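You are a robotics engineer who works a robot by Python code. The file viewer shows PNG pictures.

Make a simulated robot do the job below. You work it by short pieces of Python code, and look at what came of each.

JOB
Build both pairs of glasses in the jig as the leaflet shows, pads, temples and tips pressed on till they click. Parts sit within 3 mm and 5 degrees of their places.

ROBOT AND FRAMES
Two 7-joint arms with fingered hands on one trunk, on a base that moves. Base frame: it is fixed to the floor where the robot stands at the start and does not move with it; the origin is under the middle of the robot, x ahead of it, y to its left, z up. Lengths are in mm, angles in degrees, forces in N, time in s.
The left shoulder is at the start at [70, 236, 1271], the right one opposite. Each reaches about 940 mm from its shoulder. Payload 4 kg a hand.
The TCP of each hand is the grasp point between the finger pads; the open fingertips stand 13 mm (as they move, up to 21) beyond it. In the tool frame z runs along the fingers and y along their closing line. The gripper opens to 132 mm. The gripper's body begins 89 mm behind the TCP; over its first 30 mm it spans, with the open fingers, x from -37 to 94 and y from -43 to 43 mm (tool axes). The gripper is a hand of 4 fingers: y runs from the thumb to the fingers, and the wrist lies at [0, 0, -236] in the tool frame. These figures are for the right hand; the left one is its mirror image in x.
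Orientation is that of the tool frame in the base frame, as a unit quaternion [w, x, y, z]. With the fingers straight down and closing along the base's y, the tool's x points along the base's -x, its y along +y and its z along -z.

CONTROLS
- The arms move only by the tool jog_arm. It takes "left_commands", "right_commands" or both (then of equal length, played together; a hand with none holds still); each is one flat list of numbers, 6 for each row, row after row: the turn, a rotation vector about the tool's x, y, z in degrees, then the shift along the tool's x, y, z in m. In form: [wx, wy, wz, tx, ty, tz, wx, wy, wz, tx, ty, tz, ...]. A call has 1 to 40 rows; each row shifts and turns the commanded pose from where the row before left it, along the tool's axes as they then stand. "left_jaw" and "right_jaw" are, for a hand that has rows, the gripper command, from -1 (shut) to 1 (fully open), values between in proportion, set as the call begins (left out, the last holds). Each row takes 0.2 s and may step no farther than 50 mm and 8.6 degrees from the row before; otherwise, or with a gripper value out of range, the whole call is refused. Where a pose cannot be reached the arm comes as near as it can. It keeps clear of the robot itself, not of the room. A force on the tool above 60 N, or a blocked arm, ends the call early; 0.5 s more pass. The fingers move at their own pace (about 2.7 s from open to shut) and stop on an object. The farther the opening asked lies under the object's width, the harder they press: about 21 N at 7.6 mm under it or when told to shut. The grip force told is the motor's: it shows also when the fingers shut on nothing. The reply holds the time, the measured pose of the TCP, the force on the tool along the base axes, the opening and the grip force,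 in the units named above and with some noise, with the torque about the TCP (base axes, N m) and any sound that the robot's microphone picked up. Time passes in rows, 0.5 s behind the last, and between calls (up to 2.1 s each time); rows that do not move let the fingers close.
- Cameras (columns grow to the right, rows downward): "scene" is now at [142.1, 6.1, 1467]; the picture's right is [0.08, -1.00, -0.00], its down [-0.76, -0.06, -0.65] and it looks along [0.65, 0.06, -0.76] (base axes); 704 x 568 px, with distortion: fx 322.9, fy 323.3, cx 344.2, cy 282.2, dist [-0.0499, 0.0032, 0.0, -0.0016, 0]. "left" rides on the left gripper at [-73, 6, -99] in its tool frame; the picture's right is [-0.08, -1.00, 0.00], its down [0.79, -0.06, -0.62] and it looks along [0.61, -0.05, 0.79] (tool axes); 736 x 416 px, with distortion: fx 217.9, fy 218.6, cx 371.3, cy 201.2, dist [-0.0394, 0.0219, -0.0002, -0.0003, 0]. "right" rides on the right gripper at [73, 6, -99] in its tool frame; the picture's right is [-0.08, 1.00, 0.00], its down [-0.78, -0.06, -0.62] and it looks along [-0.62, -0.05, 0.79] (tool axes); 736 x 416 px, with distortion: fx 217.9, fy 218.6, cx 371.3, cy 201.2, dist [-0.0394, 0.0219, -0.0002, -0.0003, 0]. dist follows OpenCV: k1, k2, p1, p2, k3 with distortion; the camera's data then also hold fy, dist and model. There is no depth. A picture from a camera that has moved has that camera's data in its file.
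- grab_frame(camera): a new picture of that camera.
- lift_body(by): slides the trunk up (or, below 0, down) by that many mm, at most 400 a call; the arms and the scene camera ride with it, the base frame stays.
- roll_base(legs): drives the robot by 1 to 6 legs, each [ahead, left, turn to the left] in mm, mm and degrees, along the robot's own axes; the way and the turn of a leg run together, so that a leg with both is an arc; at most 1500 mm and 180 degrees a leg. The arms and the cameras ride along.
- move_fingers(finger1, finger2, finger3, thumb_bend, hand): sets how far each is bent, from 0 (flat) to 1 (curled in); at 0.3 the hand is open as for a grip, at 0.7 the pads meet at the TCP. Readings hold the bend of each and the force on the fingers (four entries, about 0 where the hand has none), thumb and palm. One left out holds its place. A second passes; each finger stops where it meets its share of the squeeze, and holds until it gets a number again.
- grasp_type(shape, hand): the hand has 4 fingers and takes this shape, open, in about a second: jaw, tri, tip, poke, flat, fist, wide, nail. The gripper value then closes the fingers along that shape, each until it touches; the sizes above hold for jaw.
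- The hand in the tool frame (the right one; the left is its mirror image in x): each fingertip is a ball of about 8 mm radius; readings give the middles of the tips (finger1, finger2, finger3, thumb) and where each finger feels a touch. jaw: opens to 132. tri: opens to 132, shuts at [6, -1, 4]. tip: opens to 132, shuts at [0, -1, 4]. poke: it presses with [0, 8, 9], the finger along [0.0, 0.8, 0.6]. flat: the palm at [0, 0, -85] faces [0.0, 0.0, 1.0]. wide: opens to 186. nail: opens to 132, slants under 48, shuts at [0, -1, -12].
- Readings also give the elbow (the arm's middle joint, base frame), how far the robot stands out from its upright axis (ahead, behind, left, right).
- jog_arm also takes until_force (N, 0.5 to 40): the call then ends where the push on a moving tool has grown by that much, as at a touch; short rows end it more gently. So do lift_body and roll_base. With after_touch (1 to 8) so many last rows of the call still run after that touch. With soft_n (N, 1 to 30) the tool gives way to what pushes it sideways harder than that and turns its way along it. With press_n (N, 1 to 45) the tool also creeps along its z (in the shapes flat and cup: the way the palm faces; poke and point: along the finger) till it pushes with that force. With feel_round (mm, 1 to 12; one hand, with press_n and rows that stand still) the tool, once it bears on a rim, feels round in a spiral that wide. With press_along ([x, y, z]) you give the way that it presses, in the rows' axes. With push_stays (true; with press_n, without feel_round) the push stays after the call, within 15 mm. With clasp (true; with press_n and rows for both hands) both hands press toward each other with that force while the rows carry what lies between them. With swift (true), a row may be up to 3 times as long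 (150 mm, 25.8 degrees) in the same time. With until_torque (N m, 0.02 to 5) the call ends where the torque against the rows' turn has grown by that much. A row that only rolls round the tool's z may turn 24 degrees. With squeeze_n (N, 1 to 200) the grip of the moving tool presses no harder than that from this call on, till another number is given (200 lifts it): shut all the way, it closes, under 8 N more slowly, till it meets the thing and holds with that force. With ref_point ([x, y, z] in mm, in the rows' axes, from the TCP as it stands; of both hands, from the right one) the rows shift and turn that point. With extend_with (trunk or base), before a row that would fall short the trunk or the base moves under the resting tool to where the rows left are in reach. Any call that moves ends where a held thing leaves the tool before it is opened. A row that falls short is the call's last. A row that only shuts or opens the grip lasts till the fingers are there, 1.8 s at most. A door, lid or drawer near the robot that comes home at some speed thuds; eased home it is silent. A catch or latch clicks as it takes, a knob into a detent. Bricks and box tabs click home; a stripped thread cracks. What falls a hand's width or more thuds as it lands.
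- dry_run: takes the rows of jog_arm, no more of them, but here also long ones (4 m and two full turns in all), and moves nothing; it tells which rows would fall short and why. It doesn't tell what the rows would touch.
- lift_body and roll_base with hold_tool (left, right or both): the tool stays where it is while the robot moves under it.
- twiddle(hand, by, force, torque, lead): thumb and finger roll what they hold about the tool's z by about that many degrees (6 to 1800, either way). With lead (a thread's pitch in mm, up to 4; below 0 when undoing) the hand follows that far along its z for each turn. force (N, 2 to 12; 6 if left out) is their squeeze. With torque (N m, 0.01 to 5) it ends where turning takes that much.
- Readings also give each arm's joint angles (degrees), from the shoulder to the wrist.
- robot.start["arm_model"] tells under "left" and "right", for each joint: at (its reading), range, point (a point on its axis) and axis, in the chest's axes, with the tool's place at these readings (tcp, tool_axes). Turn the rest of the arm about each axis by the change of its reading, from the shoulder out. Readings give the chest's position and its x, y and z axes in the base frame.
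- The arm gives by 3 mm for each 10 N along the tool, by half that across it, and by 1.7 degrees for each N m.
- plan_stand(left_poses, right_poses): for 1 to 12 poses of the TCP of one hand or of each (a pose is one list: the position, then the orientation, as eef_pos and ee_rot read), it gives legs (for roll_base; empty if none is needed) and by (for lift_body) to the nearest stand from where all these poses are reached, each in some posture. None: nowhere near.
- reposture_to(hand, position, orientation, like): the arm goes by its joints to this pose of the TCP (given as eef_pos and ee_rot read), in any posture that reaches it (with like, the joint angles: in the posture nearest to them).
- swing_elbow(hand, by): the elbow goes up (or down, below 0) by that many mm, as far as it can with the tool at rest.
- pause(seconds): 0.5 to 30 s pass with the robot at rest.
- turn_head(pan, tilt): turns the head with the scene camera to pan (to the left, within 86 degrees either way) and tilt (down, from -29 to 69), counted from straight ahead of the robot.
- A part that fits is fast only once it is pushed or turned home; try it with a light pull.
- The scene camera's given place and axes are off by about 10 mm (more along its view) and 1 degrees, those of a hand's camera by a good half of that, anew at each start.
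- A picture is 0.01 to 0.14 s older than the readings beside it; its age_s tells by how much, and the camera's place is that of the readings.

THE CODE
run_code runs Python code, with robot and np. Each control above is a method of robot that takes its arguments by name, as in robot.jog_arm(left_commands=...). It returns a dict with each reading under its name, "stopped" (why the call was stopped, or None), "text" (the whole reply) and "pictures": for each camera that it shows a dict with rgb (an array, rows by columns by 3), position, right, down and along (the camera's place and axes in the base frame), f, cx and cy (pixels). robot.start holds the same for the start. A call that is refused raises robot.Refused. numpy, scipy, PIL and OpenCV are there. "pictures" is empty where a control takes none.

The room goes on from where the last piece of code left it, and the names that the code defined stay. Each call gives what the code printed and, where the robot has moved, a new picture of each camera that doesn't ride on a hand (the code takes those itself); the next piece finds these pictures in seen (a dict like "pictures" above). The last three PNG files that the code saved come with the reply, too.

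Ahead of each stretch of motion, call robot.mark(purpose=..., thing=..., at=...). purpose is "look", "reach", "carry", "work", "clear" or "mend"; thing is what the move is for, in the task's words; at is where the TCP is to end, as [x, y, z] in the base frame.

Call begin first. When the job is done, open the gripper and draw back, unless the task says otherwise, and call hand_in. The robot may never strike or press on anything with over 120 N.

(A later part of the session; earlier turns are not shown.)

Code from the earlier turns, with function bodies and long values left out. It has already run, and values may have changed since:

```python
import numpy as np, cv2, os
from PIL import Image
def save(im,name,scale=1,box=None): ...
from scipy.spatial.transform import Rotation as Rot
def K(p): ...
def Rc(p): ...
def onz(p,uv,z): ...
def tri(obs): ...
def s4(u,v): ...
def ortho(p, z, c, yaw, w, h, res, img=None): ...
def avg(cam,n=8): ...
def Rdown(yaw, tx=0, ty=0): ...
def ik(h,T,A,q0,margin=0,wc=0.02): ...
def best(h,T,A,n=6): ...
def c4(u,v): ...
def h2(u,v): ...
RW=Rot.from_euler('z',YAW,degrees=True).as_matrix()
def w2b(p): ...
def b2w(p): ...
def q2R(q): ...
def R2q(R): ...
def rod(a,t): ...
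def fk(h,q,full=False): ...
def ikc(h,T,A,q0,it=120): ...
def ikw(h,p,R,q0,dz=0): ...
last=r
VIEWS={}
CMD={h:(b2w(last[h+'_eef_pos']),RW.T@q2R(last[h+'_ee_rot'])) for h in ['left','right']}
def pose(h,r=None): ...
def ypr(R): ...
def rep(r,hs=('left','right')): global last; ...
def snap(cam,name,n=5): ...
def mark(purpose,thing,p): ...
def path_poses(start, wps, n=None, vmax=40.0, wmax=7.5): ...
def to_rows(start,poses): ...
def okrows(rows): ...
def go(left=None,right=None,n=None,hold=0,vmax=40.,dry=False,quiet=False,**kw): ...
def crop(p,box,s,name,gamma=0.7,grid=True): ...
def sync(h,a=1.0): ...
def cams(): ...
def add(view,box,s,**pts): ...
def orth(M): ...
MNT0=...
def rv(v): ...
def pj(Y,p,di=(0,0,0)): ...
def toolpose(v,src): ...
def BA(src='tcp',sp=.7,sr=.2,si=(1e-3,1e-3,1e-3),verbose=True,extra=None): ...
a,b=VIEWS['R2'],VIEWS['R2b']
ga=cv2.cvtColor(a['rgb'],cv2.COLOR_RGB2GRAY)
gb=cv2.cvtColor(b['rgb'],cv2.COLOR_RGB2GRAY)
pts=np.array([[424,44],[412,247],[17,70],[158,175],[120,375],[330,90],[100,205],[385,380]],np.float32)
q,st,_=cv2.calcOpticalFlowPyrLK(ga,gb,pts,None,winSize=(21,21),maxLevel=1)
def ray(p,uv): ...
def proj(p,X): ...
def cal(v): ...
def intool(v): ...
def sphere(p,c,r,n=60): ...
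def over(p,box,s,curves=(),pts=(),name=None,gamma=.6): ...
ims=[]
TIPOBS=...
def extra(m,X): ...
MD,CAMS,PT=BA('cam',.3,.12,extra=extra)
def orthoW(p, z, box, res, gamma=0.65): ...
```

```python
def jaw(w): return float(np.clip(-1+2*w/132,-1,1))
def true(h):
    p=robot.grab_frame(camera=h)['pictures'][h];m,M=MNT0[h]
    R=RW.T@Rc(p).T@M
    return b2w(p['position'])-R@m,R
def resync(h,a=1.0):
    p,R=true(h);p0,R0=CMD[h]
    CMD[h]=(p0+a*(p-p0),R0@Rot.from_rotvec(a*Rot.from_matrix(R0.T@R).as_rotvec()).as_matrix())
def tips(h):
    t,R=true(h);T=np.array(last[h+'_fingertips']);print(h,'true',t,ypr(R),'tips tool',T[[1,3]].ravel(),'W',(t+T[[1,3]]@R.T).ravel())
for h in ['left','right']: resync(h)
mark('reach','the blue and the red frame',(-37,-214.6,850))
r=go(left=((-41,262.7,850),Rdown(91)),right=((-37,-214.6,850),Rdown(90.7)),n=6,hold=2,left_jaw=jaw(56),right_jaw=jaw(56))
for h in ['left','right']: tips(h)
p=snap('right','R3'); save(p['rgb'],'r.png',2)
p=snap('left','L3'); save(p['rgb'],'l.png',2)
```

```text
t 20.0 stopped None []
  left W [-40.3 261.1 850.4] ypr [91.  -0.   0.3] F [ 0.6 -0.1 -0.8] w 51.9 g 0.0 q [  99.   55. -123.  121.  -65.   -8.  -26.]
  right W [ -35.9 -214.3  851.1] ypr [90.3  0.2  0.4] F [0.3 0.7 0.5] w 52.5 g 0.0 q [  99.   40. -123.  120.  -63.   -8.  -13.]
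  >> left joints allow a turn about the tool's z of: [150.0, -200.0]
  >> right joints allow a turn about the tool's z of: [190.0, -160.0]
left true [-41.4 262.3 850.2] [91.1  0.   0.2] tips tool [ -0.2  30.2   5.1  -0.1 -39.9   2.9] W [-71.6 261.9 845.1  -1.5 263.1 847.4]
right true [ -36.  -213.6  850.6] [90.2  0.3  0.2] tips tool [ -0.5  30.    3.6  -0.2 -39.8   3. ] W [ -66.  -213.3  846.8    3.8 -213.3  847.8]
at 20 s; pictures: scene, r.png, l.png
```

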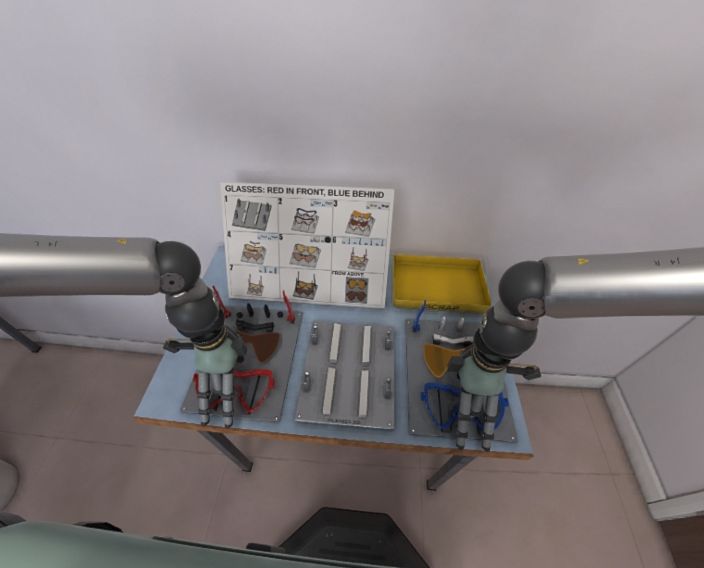

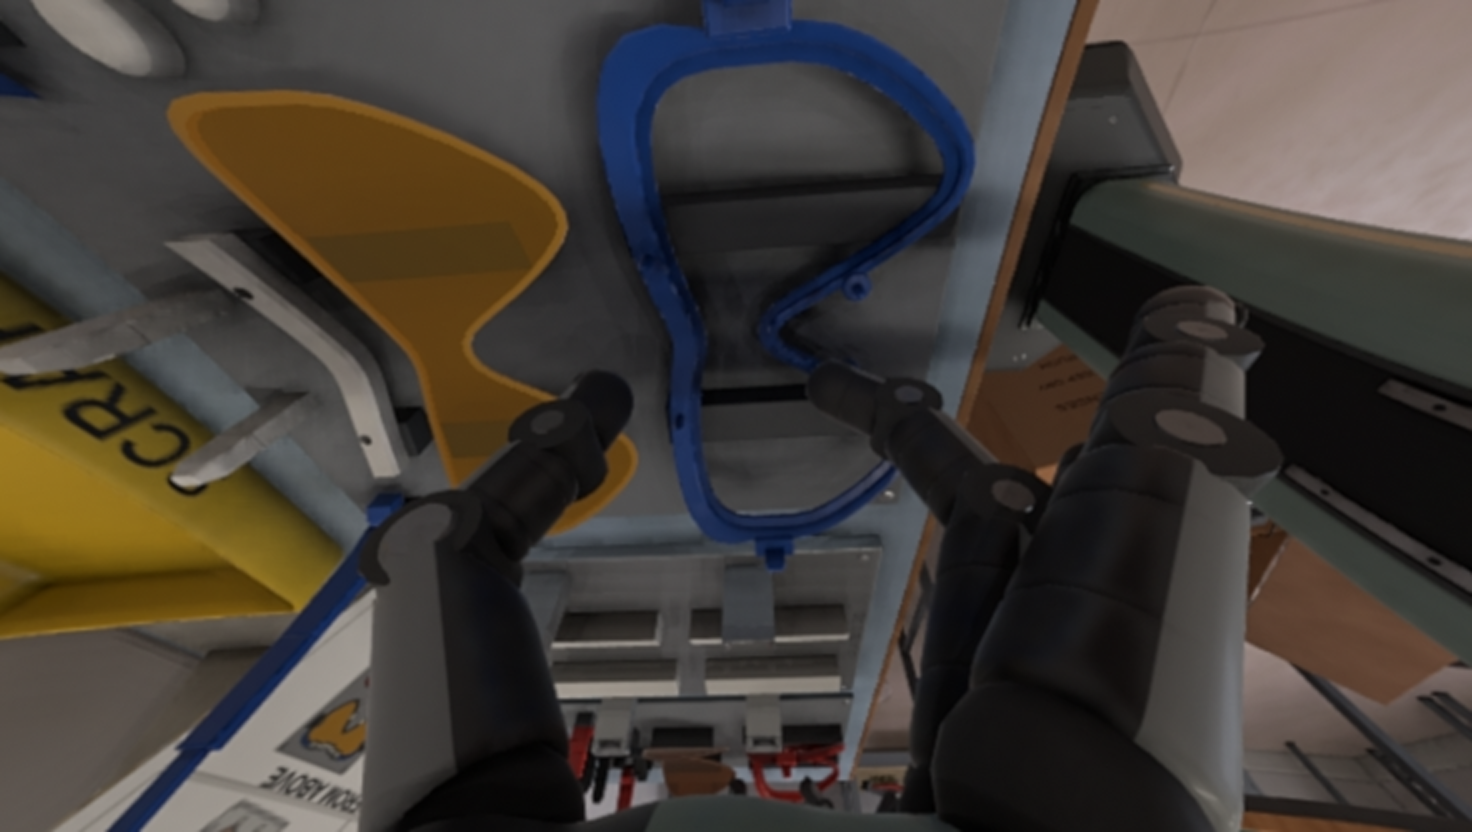

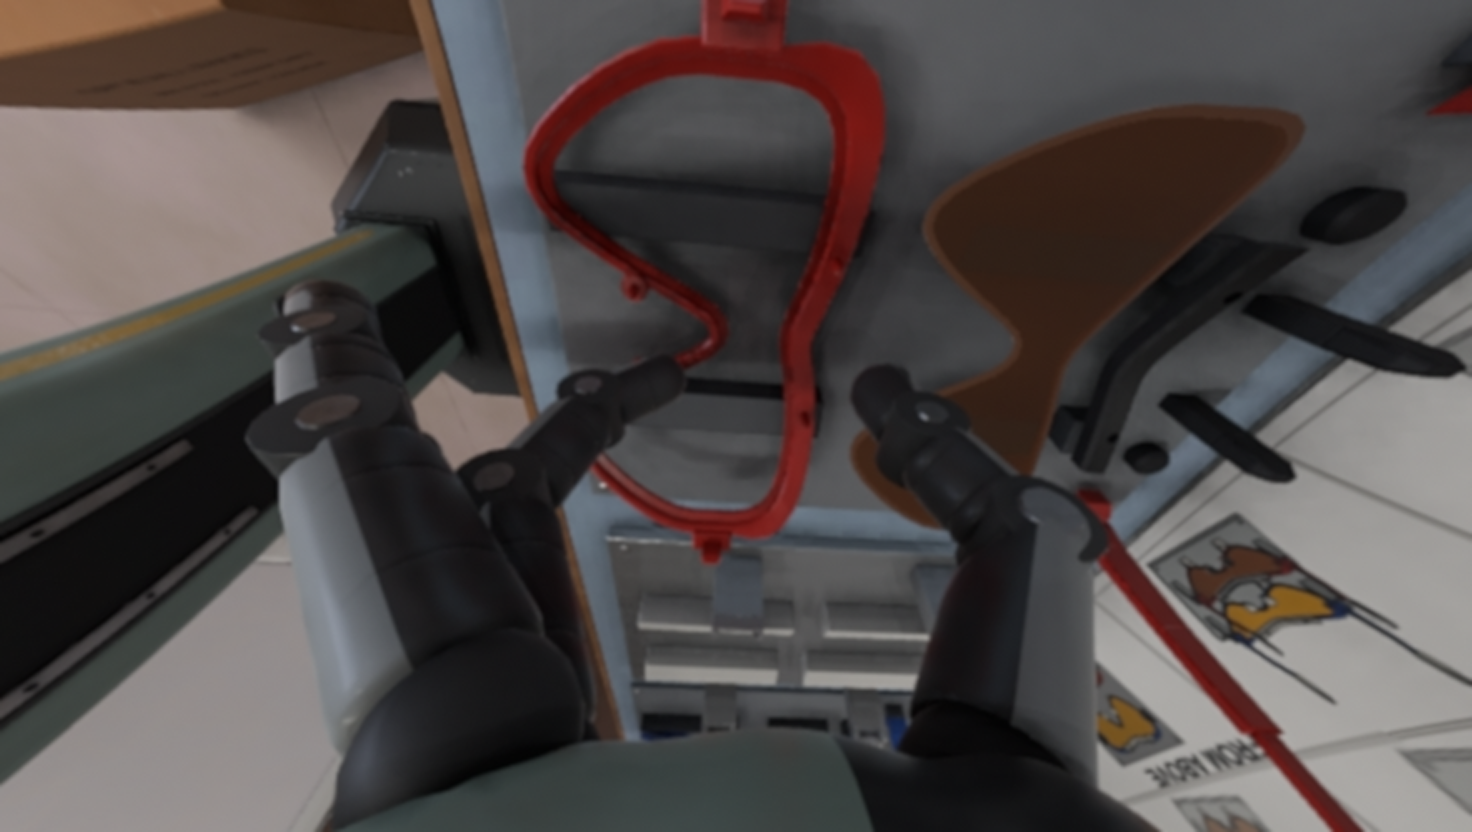

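```python
print(last['right_fingertips'],last['left_fingertips'])
crop(VIEWS['R3'],(290,0,500,300),5,'a.png',0.55)
crop(VIEWS['L3'],(250,0,460,300),5,'b.png',0.6)
save(np.vstack([crop(VIEWS['R3'],(260,262,450,385),6,None,0.65),crop(VIEWS['L3'],(295,262,485,385),6,None,0.65)]),'c.png')
```

```text
[[22.9, 101.4, -10.3], [-0.5, 30.0, 3.6], [-22.9, 101.0, -10.7], [-0.2, -39.8, 3.0]] [[-23.1, 101.3, -10.6], [-0.2, 30.2, 5.1], [22.4, 100.8, -10.8], [-0.1, -39.9, 2.9]]
at 20 s; pictures: a.png, b.png, c.png
```

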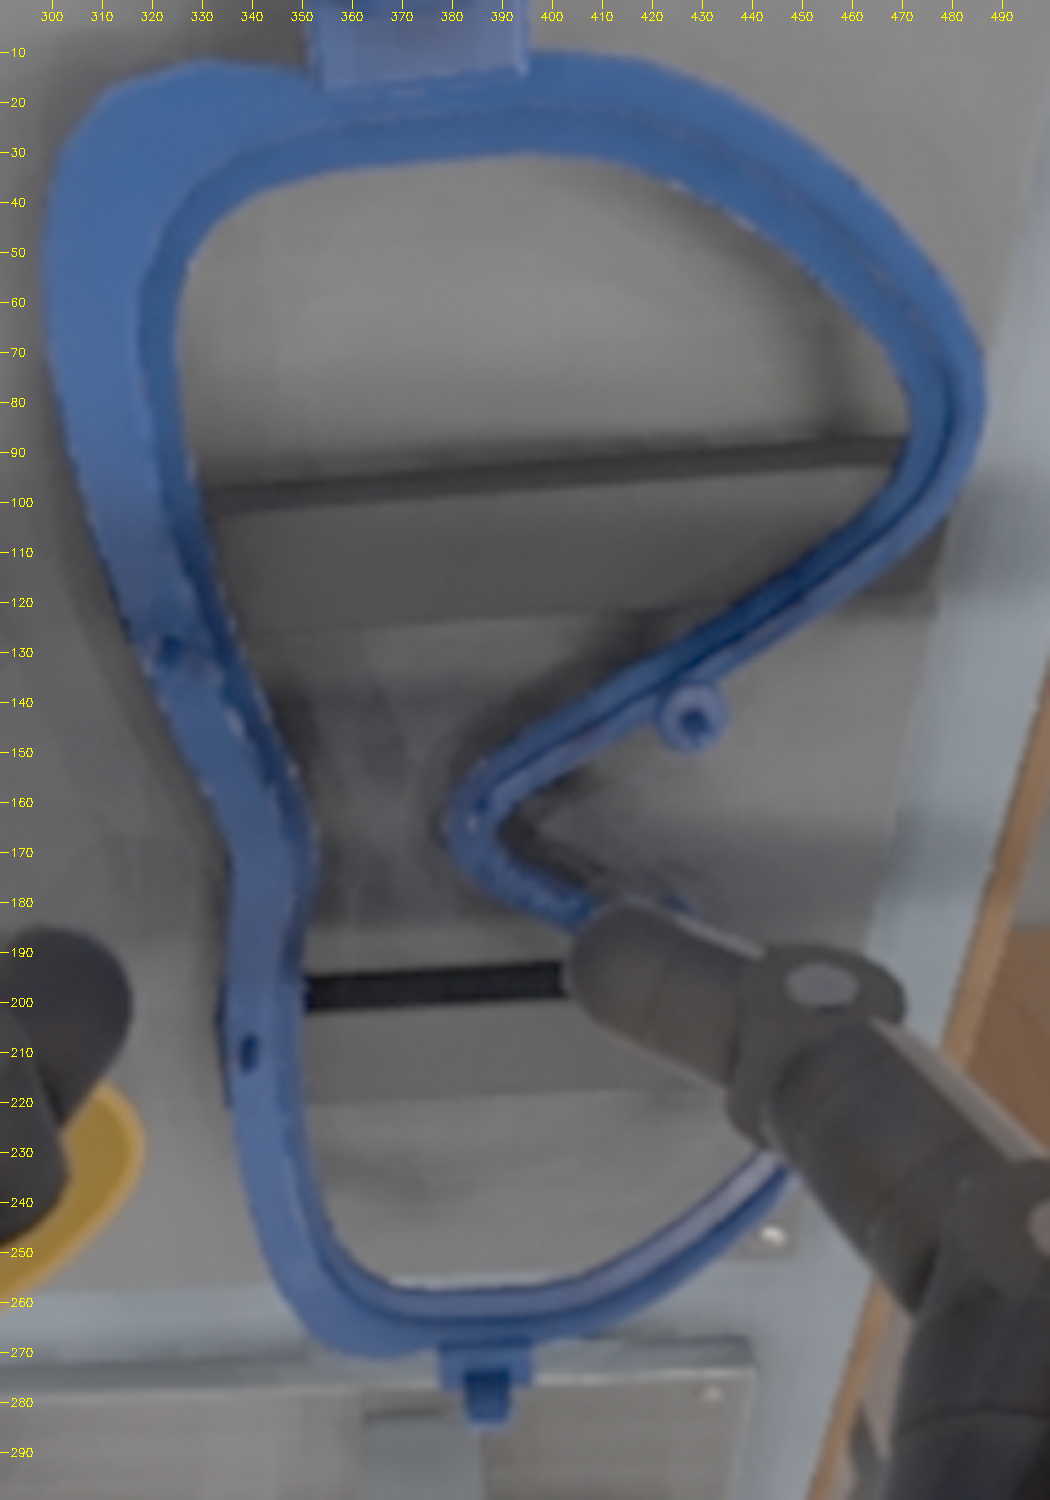

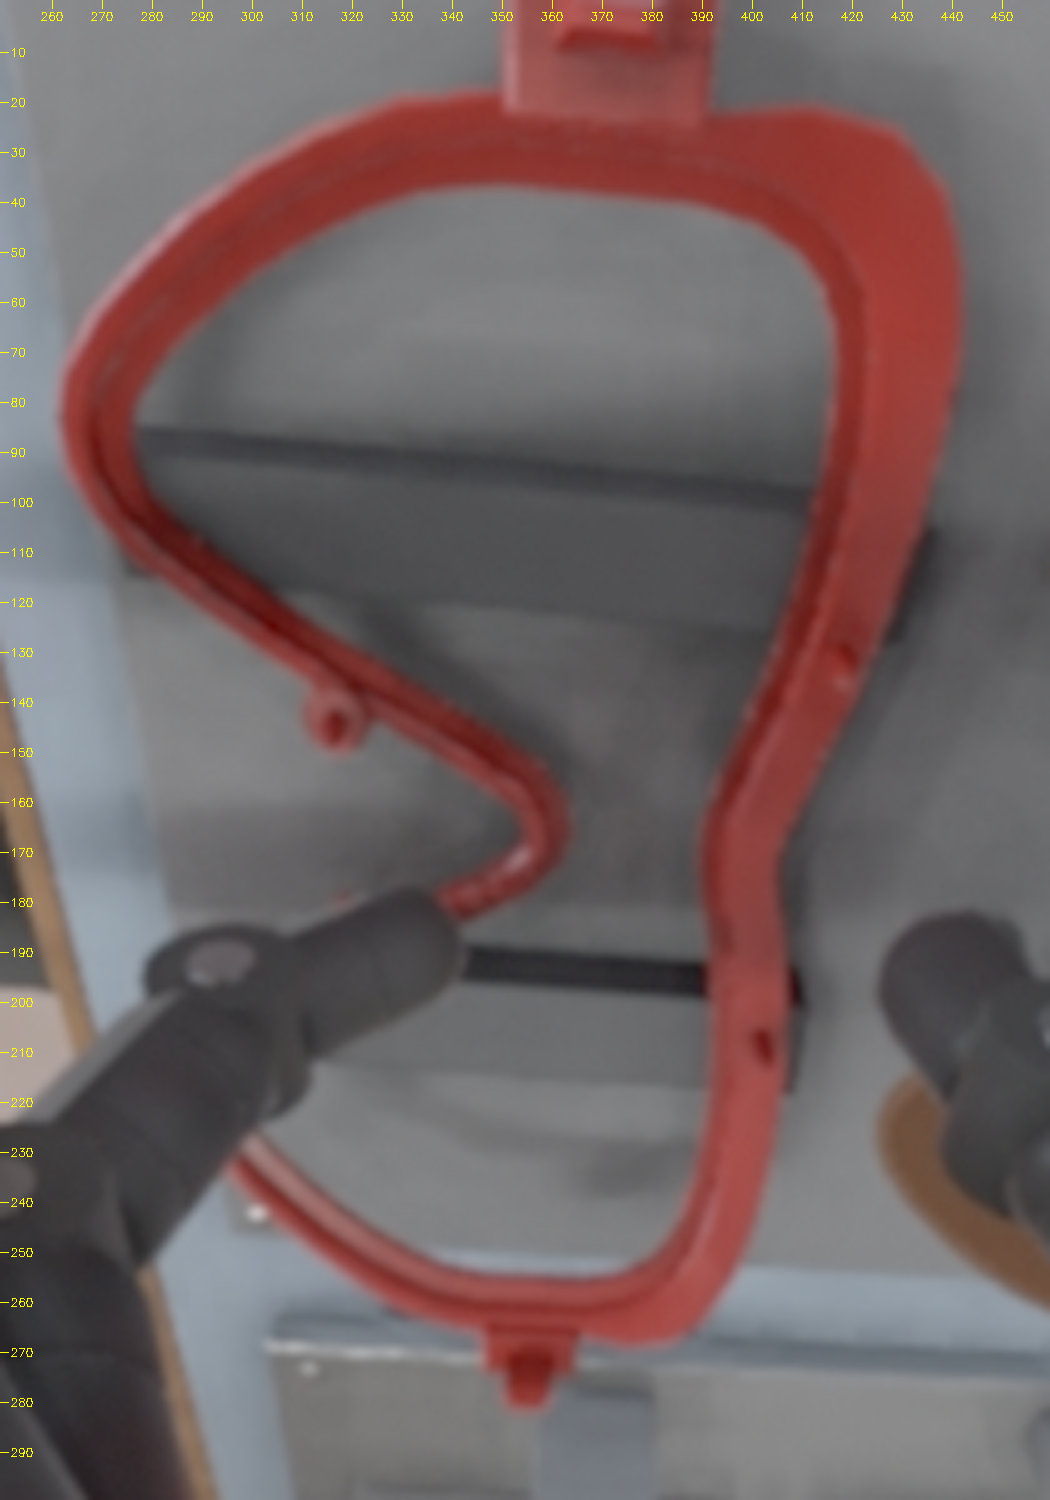

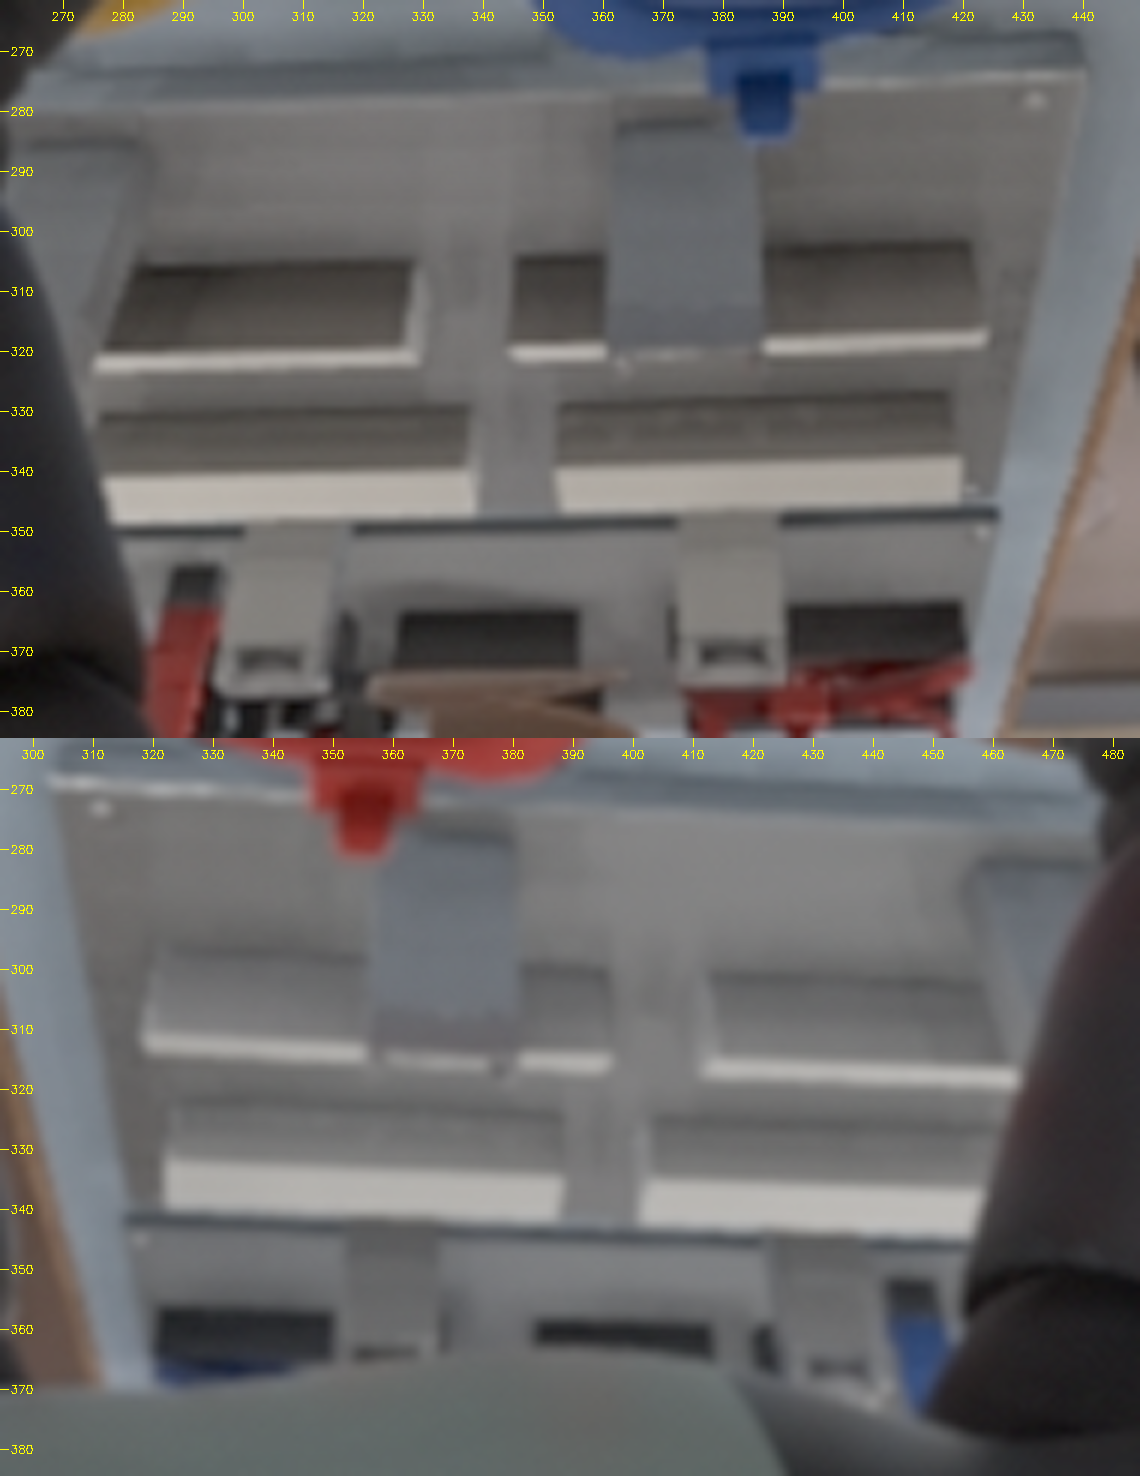

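```python
add('R3',(290,0),5,bpR=(691,717),bhR=(168,652),bhL=(249,1052),bFL=(772,1235),jFR=(712,1393),beLr=(440,1389),beLf=(534,1385),btL=(487,1420),bnose=(497,830),bnotch=(231,860))
add('R3',(260,262),6,FLri=(555,466),FLfi=(962,457),FLfo=(962,507),FLro=(560,512),RLfi=(475,470),RLfo=(477,518),rFR=(982,530),FRfo=(988,329),FRfi=(987,346),FRro=(509,344),FRri=(510,361))
add('R3',(0,0),2,wbR=(243.5,293.5),wbL=(365.5,440.5))
add('L3',(250,0),5,rpL=(336,722),rhR=(763,1045),rhL=(843,658),rFR=(257,1213),jFL=(309,1369),reRf=(485,1369),reRr=(574,1372),rtR=(527,1404),rnose=(525,830),rnotch=(778,860))
add('L3',(295,139),6,FRfi=(165,1158),FRfo=(165,1208),FRri=(564,1174),FRro=(562,1220),RRfi=(645,1179),RRfo=(640,1224),bFL=(139,1239),FLfo=(143,1031),FLfi=(145,1050),FLro=(611,1054),FLri=(610,1073))
add('R2b',(260,20),6,beRr=(340,373),beRf=(515,361),btR=(420,447),beLr=(567,1510),beLf=(654,1507),btL=(607,1539),bnose=(592,1000),bnotch=(352,1020))
add('R1',(285,90),7,beRr=(68,378),beRf=(155,252),beLf=(1194,1040),bnose=(738,625),bnotch=(572,785))
add('L1',(250,5),7,reLr=(141,158),reLf=(73,275),reRr=(1135,1112),reRf=(1072,1177),rnose=(672,738),rnotch=(845,555))
add('L2b',(300,70),6,reRf=(437,972),reRr=(534,975),rtR=(485,995),rnose=(492,340),rnotch=(768,365))
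add('L0',(220,0),5,reLr=(260,524),reLf=(266,573),reRr=(792,559),reRf=(789,610))
MD,CAMS,PT=BA('cam',.3,.12,extra=extra)
for n in PT: print(n,PT[n],end='; ')
```

```text
cam cost 175.4
  right [ 0.37  2.25  3.15 -0.25 -0.    0.2   0.   -0.    0.  ] +- [0.47 0.53 0.66 0.11 0.13 0.12 0.   0.   0.  ]
  left [-1.03  1.12 -2.18 -0.44  0.21  0.15  0.   -0.   -0.  ] +- [0.53 0.62 0.68 0.11 0.12 0.11 0.   0.   0.  ]
  L0 [ 0.1   0.26  0.21  0.09  0.04 -0.03] rms 0.3 []
  L1 [-0.08 -0.6  -0.04 -0.02 -0.07 -0.  ] rms 0.3 []
  L2b [ 0.24 -0.15 -0.23  0.02 -0.01  0.03] rms 0.31 []
  L3 [-0.18  0.42  0.07  0.01 -0.02 -0.  ] rms 0.32 []
  R0 [ 0.13  0.22 -0.22  0.03  0.04 -0.07] rms 0.34 [('FRfo', array([-0.9,  0.3]))]
  R1 [ 0.05 -0.54  0.12  0.08 -0.09 -0.07] rms 0.32 [('beRr', array([-0.2, -1. ]))]
  R2b [ 0.08  0.26  0.51 -0.07 -0.09  0.05] rms 0.33 [('FRri', array([ 1.2, -0.3]))]
  R3 [-0.4  -0.06 -0.36 -0.02  0.05  0.1 ] rms 0.4 [('FRri', array([ 1.4, -0.1]))]
FLfi [-90.2  53.3 823.4]; FLfo [-89.4  69.3 827.5]; FLri [  7.3  54.3 823.5]; FLro [  6.   70.4 827.5]; FRfi [-89.5  -4.2 823. ]; FRfo [-89.1 -19.5 827.3]; FRri [  7.5  -2.4 823.1]; FRro [  7.3 -18.6 827. ]; RLfi [ 26.5  53.9 823.8]; RLfo [ 27.   69.7 828.5]; RRfi [ 26.7  -4.1 822.3]; RRfo [ 27.6 -19.6 826.9]; bFL [-104.8 -114.7  802.8]; bFR [-104.2 -314.4  801. ]; bRR [ 155.6 -314.3  809.7]; beLf [ -54.1 -128.4  842.7]; beLr [ -38.7 -128.1  842.7]; beRf [ -53.8 -302.4  835.8]; beRr [ -37.6 -302.9  838.9]; bhL [ -13.1 -183.7  820.9]; bhR [ -13.4 -244.8  822.1]; bnose [ -51.2 -215.   814.8]; bnotch [ -14.6 -213.7  814.8]; bpL [ -75.7 -198.3  820. ]; bpR [ -75.5 -231.   818.3]; btL [ -46.1 -130.2  850. ]; jFL [-98.1 117.8 807.9]; jFR [-96.7 -67.9 807.5]; jRR [131.2 -66.8 807.8]; rFL [-106.9  362.6  807.4]; rFR [-106.3  164.5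  803.8]; reLf [-59.8 350.8 840.2]; reLr [-44.9 351.1 837.3]; reRf [-56.4 174.9 843.9]; reRr [-41.4 176.1 844.1]; rhL [-18.9 293.3 823.4]; rhR [-17.4 233.1 822.6]; rnose [-56.1 263.3 817.7]; rnotch [-20.  262.3 817.7]; rpL [-80.  278.6 821.8]; rpR [-79.3 245.5 821.9]; rtR [-49.2 178.3 851.9]; wbL [ 107.8 -185.4  825.7]; wbR [ 112.7 -243.3  822. ];
at 20 s; pictures: none, as the robot has not moved
```

```python
for h in ['left','right']: resync(h)
mark('reach','the blue and the red frame',(-41,-214.8,817.3))
r=go(left=[((-45.5,262.6,835),Rdown(91)),((-45.5,262.6,818.5),Rdown(91))],right=[((-41,-214.8,834),Rdown(90.4)),((-41,-214.8,817.3),Rdown(90.4))],n=7,until_force=4)
for h in ['left','right']: tips(h)
if r['stopped'] is None:
    r=robot.jog_arm(left_commands=[0]*18,right_commands=[0]*18,left_jaw=-1,right_jaw=-1,squeeze_n=10); rep(r)
    for h in ['left','right']: tips(h); print(r[h+'_finger forces'])
p=snap('right','R4'); save(p['rgb'],'r.png',2)
p=snap('left','L4'); save(p['rgb'],'l.png',2)
```

```text
t 22.3 stopped stopped in row 7 (left hand): the force on the tool changed by as much as was asked; the commanded pose now lies on the row's line, as far along as the tool got []
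  left W [-42.2 262.2 820. ] ypr [91.  -0.   0.3] F [ 0.3 -0.2  0.1] w 56.3 g 0.0 q [  94.   54. -124.  118.  -61.  -11.  -29.]
  right W [ -41.7 -215.5  820.7] ypr [90.7 -0.1  0.1] F [-0.6  0.3  0.3] w 56.7 g 0.0 q [  95.   39. -125.  118.  -60.  -11.  -16.]
  >> left joints allow a turn about the tool's z of: [140.0, -200.0]
  >> right joints allow a turn about the tool's z of: [190.0, -160.0]
  >> stopped in row 7 (left hand): the force on the tool changed by as much as was asked; the commanded pose now lies on the row's line, as far along as the tool got
left true [-43.  263.6 819.7] [91.   0.   0.2] tips tool [ -0.2  36.1   4.6   0.4 -37.9   4.6] W [-79.1 263.2 815.1  -5.1 263.9 815.1]
right true [ -40.5 -214.6  819.7] [90.5  0.   0. ] tips tool [ -0.5  35.4   4.4  -0.3 -38.    4.4] W [ -76.  -214.4  815.3   -2.6 -213.9  815.3]
at 22 s; pictures: scene, r.png, l.png
```

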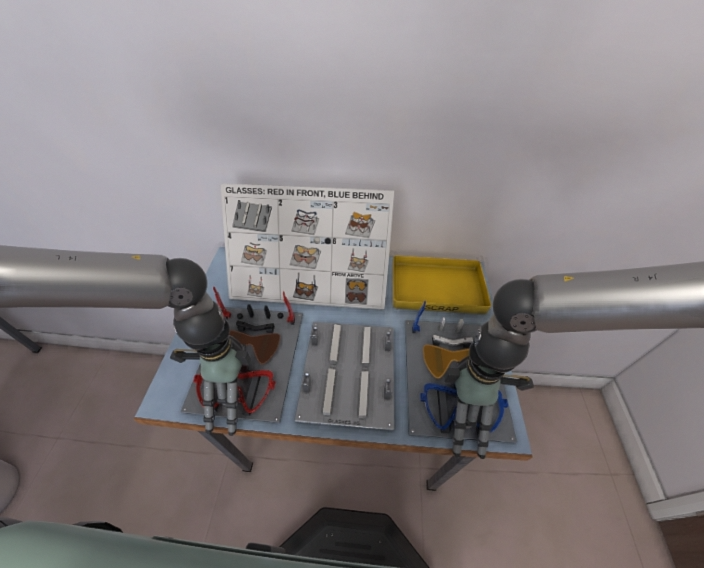

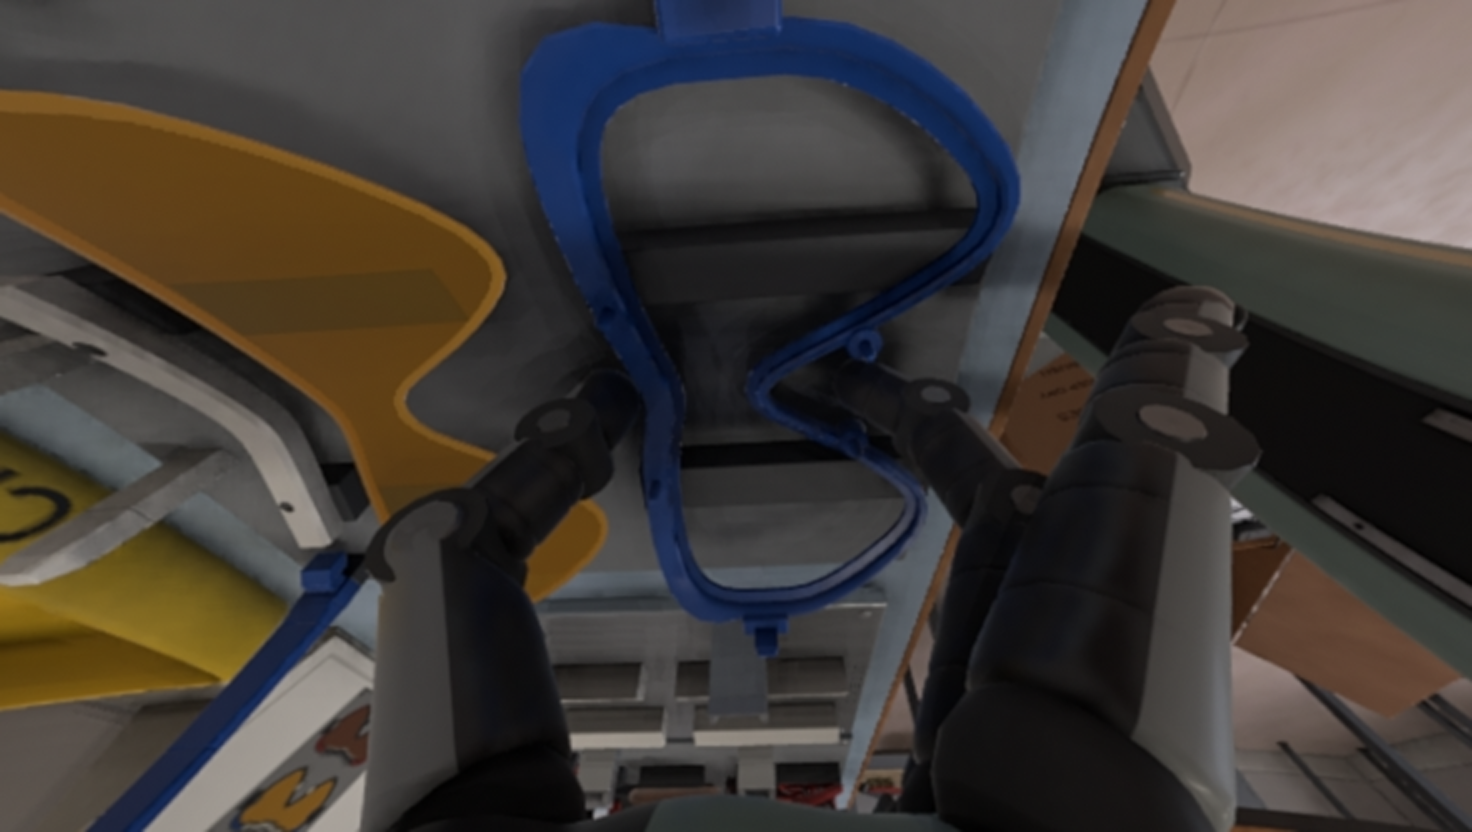

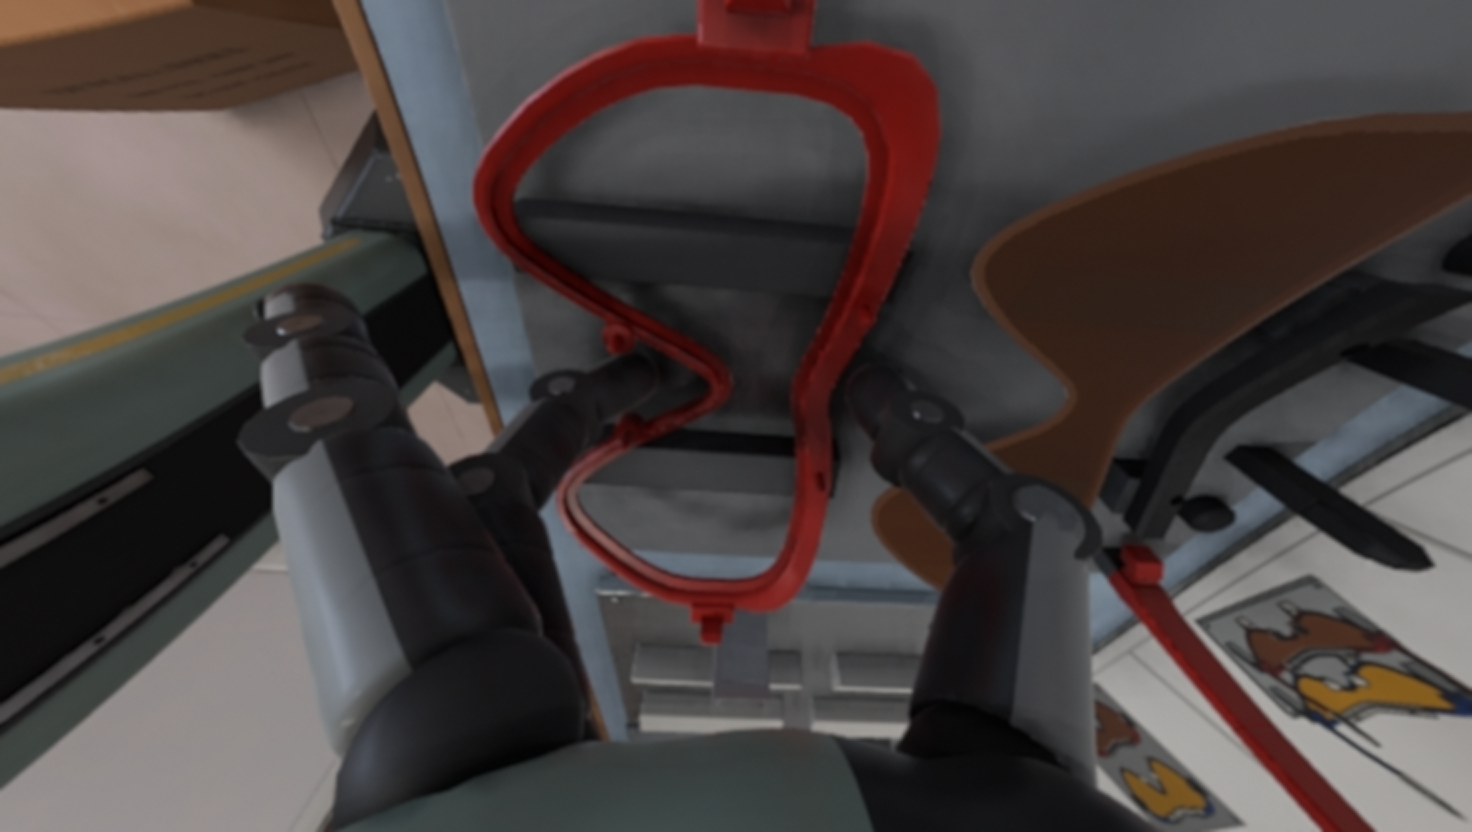

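```python
print(last['left_finger forces'],last['right_finger forces'])
for v,c,box,nm in [('R4','b',(250,130,480,340),'a.png'),('L4','r',(265,130,495,340),'b.png')]:
    p=cal(v);t,R=p['tool'];T=t+np.array(p['tips'])@R.T
    over(p,np.array(box),6,[sphere(p,T[1],8),sphere(p,T[3],9)],[PT[n] for n in PT if n[0] in c+'j'],nm,.5)
```

```text
[0.0, 0.2, 0.1, 0.1, 0.0, 0.1] [0.0, 0.1, 0.0, 0.0, 0.0, 0.1]
at 22 s; pictures: a.png, b.png
```

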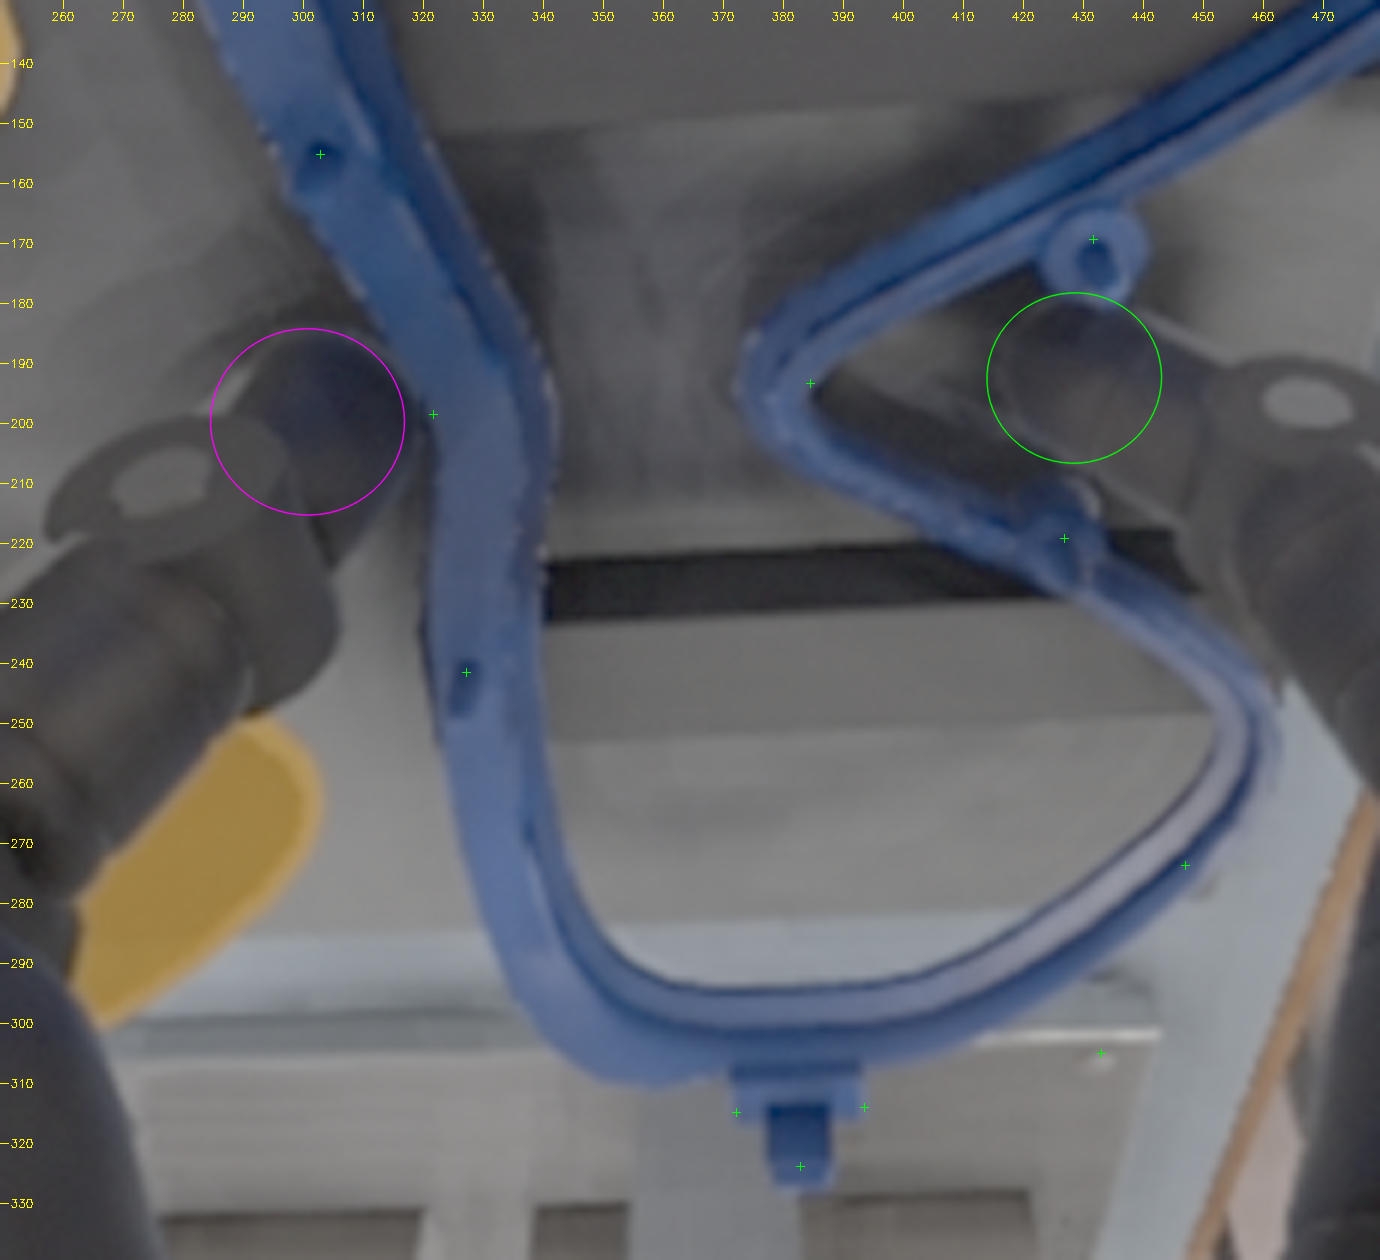

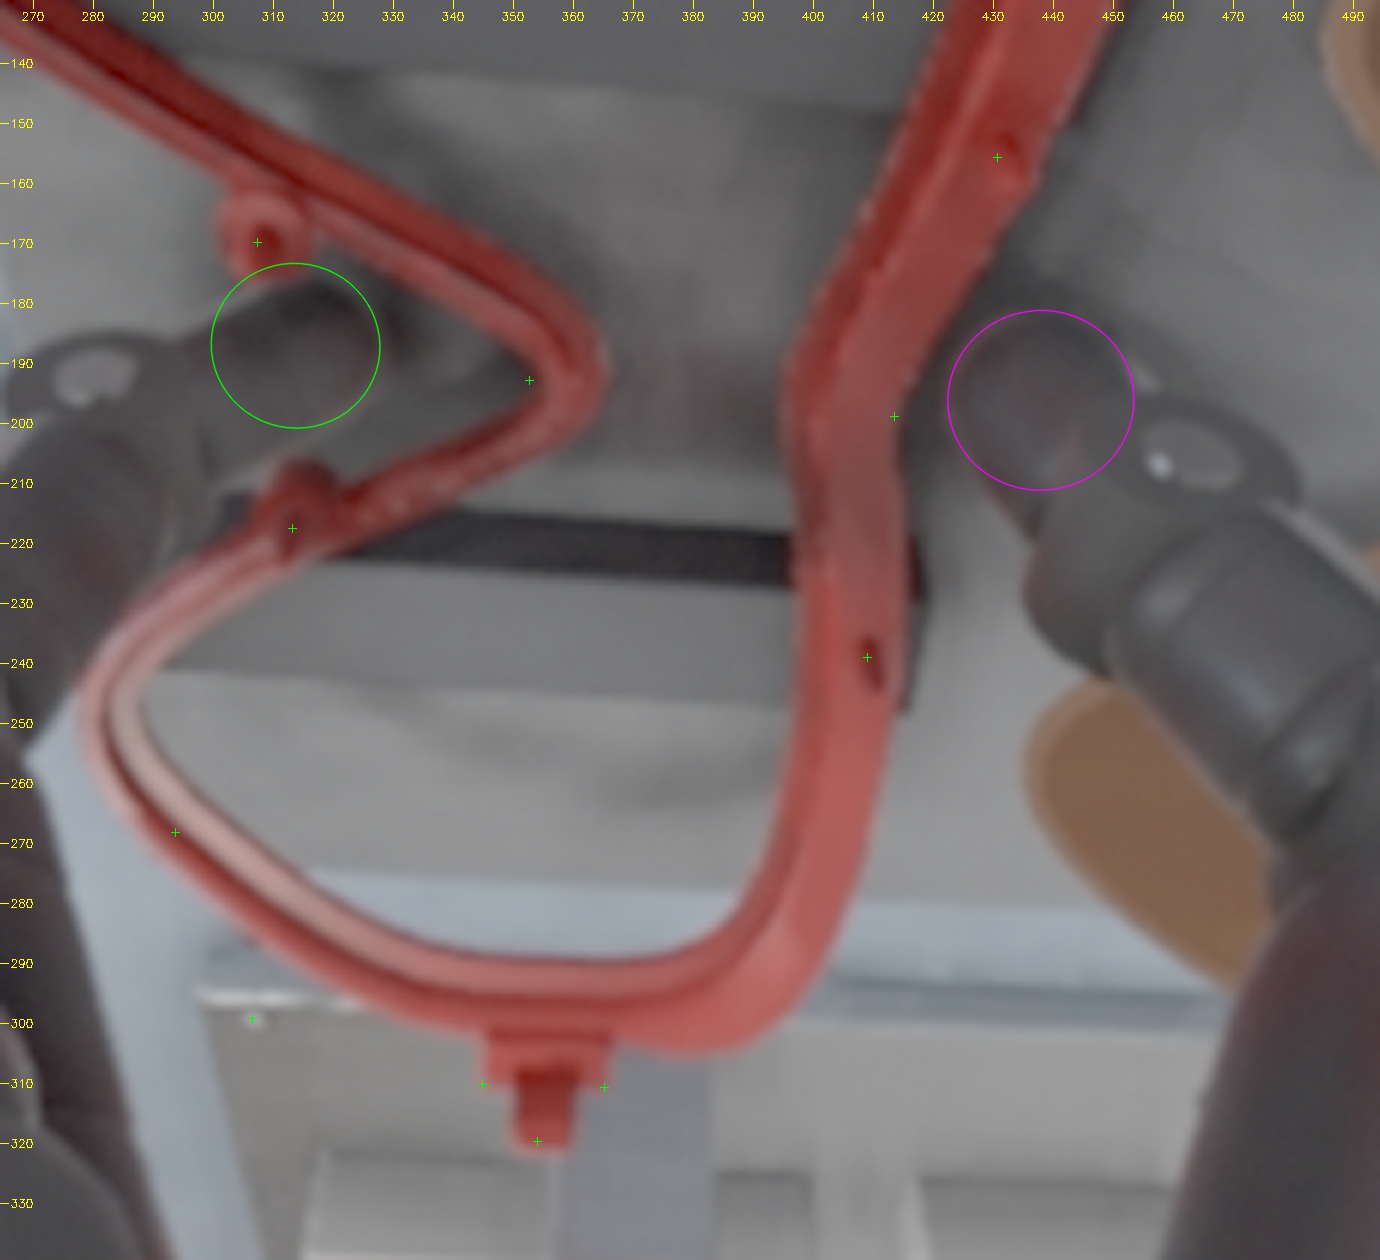

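```python
for h in ['left','right']: CMD[h]=true(h)
mark('reach','the blue and the red frame',(-38.5,-214.8,819.3))
r=go(left=(CMD['left'][0]+[0.5,-0.5,0.3],CMD['left'][1]),right=(CMD['right'][0]+[2,0,-0.4],CMD['right'][1]),n=2,hold=6,left_jaw=-1,right_jaw=-1,squeeze_n=10)
for h in ['left','right']: tips(h); print(r[h+'_finger forces'])
p=snap('right','R5'); save(p['rgb'],'r.png',2)
p=snap('left','L5'); save(p['rgb'],'l.png',2)
```

```text
t 24.4 stopped None []
  left W [-42.4 261.6 820.5] ypr [91.   0.   0.2] F [-0.4  0.  -0.3] w 32.9 g 10.0 q [  94.   54. -124.  118.  -61.  -11.  -29.]
  right W [ -39.1 -215.1  818.8] ypr [90.6  0.   0.2] F [ 0.4 -0.   1.7] w 34.0 g 9.4 q [  95.   39. -125.  117.  -60.  -11.  -16.]
  >> left joints allow a turn about the tool's z of: [140.0, -200.0]
  >> right joints allow a turn about the tool's z of: [190.0, -160.0]
left true [-43.1 263.1 820.2] [91.   0.1  0.3] tips tool [ -0.1  23.1   5.3   0.3 -26.2   2.9] W [-66.2 262.8 814.9 -16.9 263.2 817.4]
[0.1, 9.6, 0.0, 0.1, 9.5, 0.0]
right true [ -38.  -213.7  819.1] [90.6  0.2  0. ] tips tool [  0.4  23.6   5.5  -0.5 -25.8   2.6] W [ -61.6 -214.4  813.5  -12.2 -212.9  816.6]
[0.0, 8.1, 0.1, 0.0, 10.1, 0.0]
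at 24 s; pictures: scene, r.png, l.png
```

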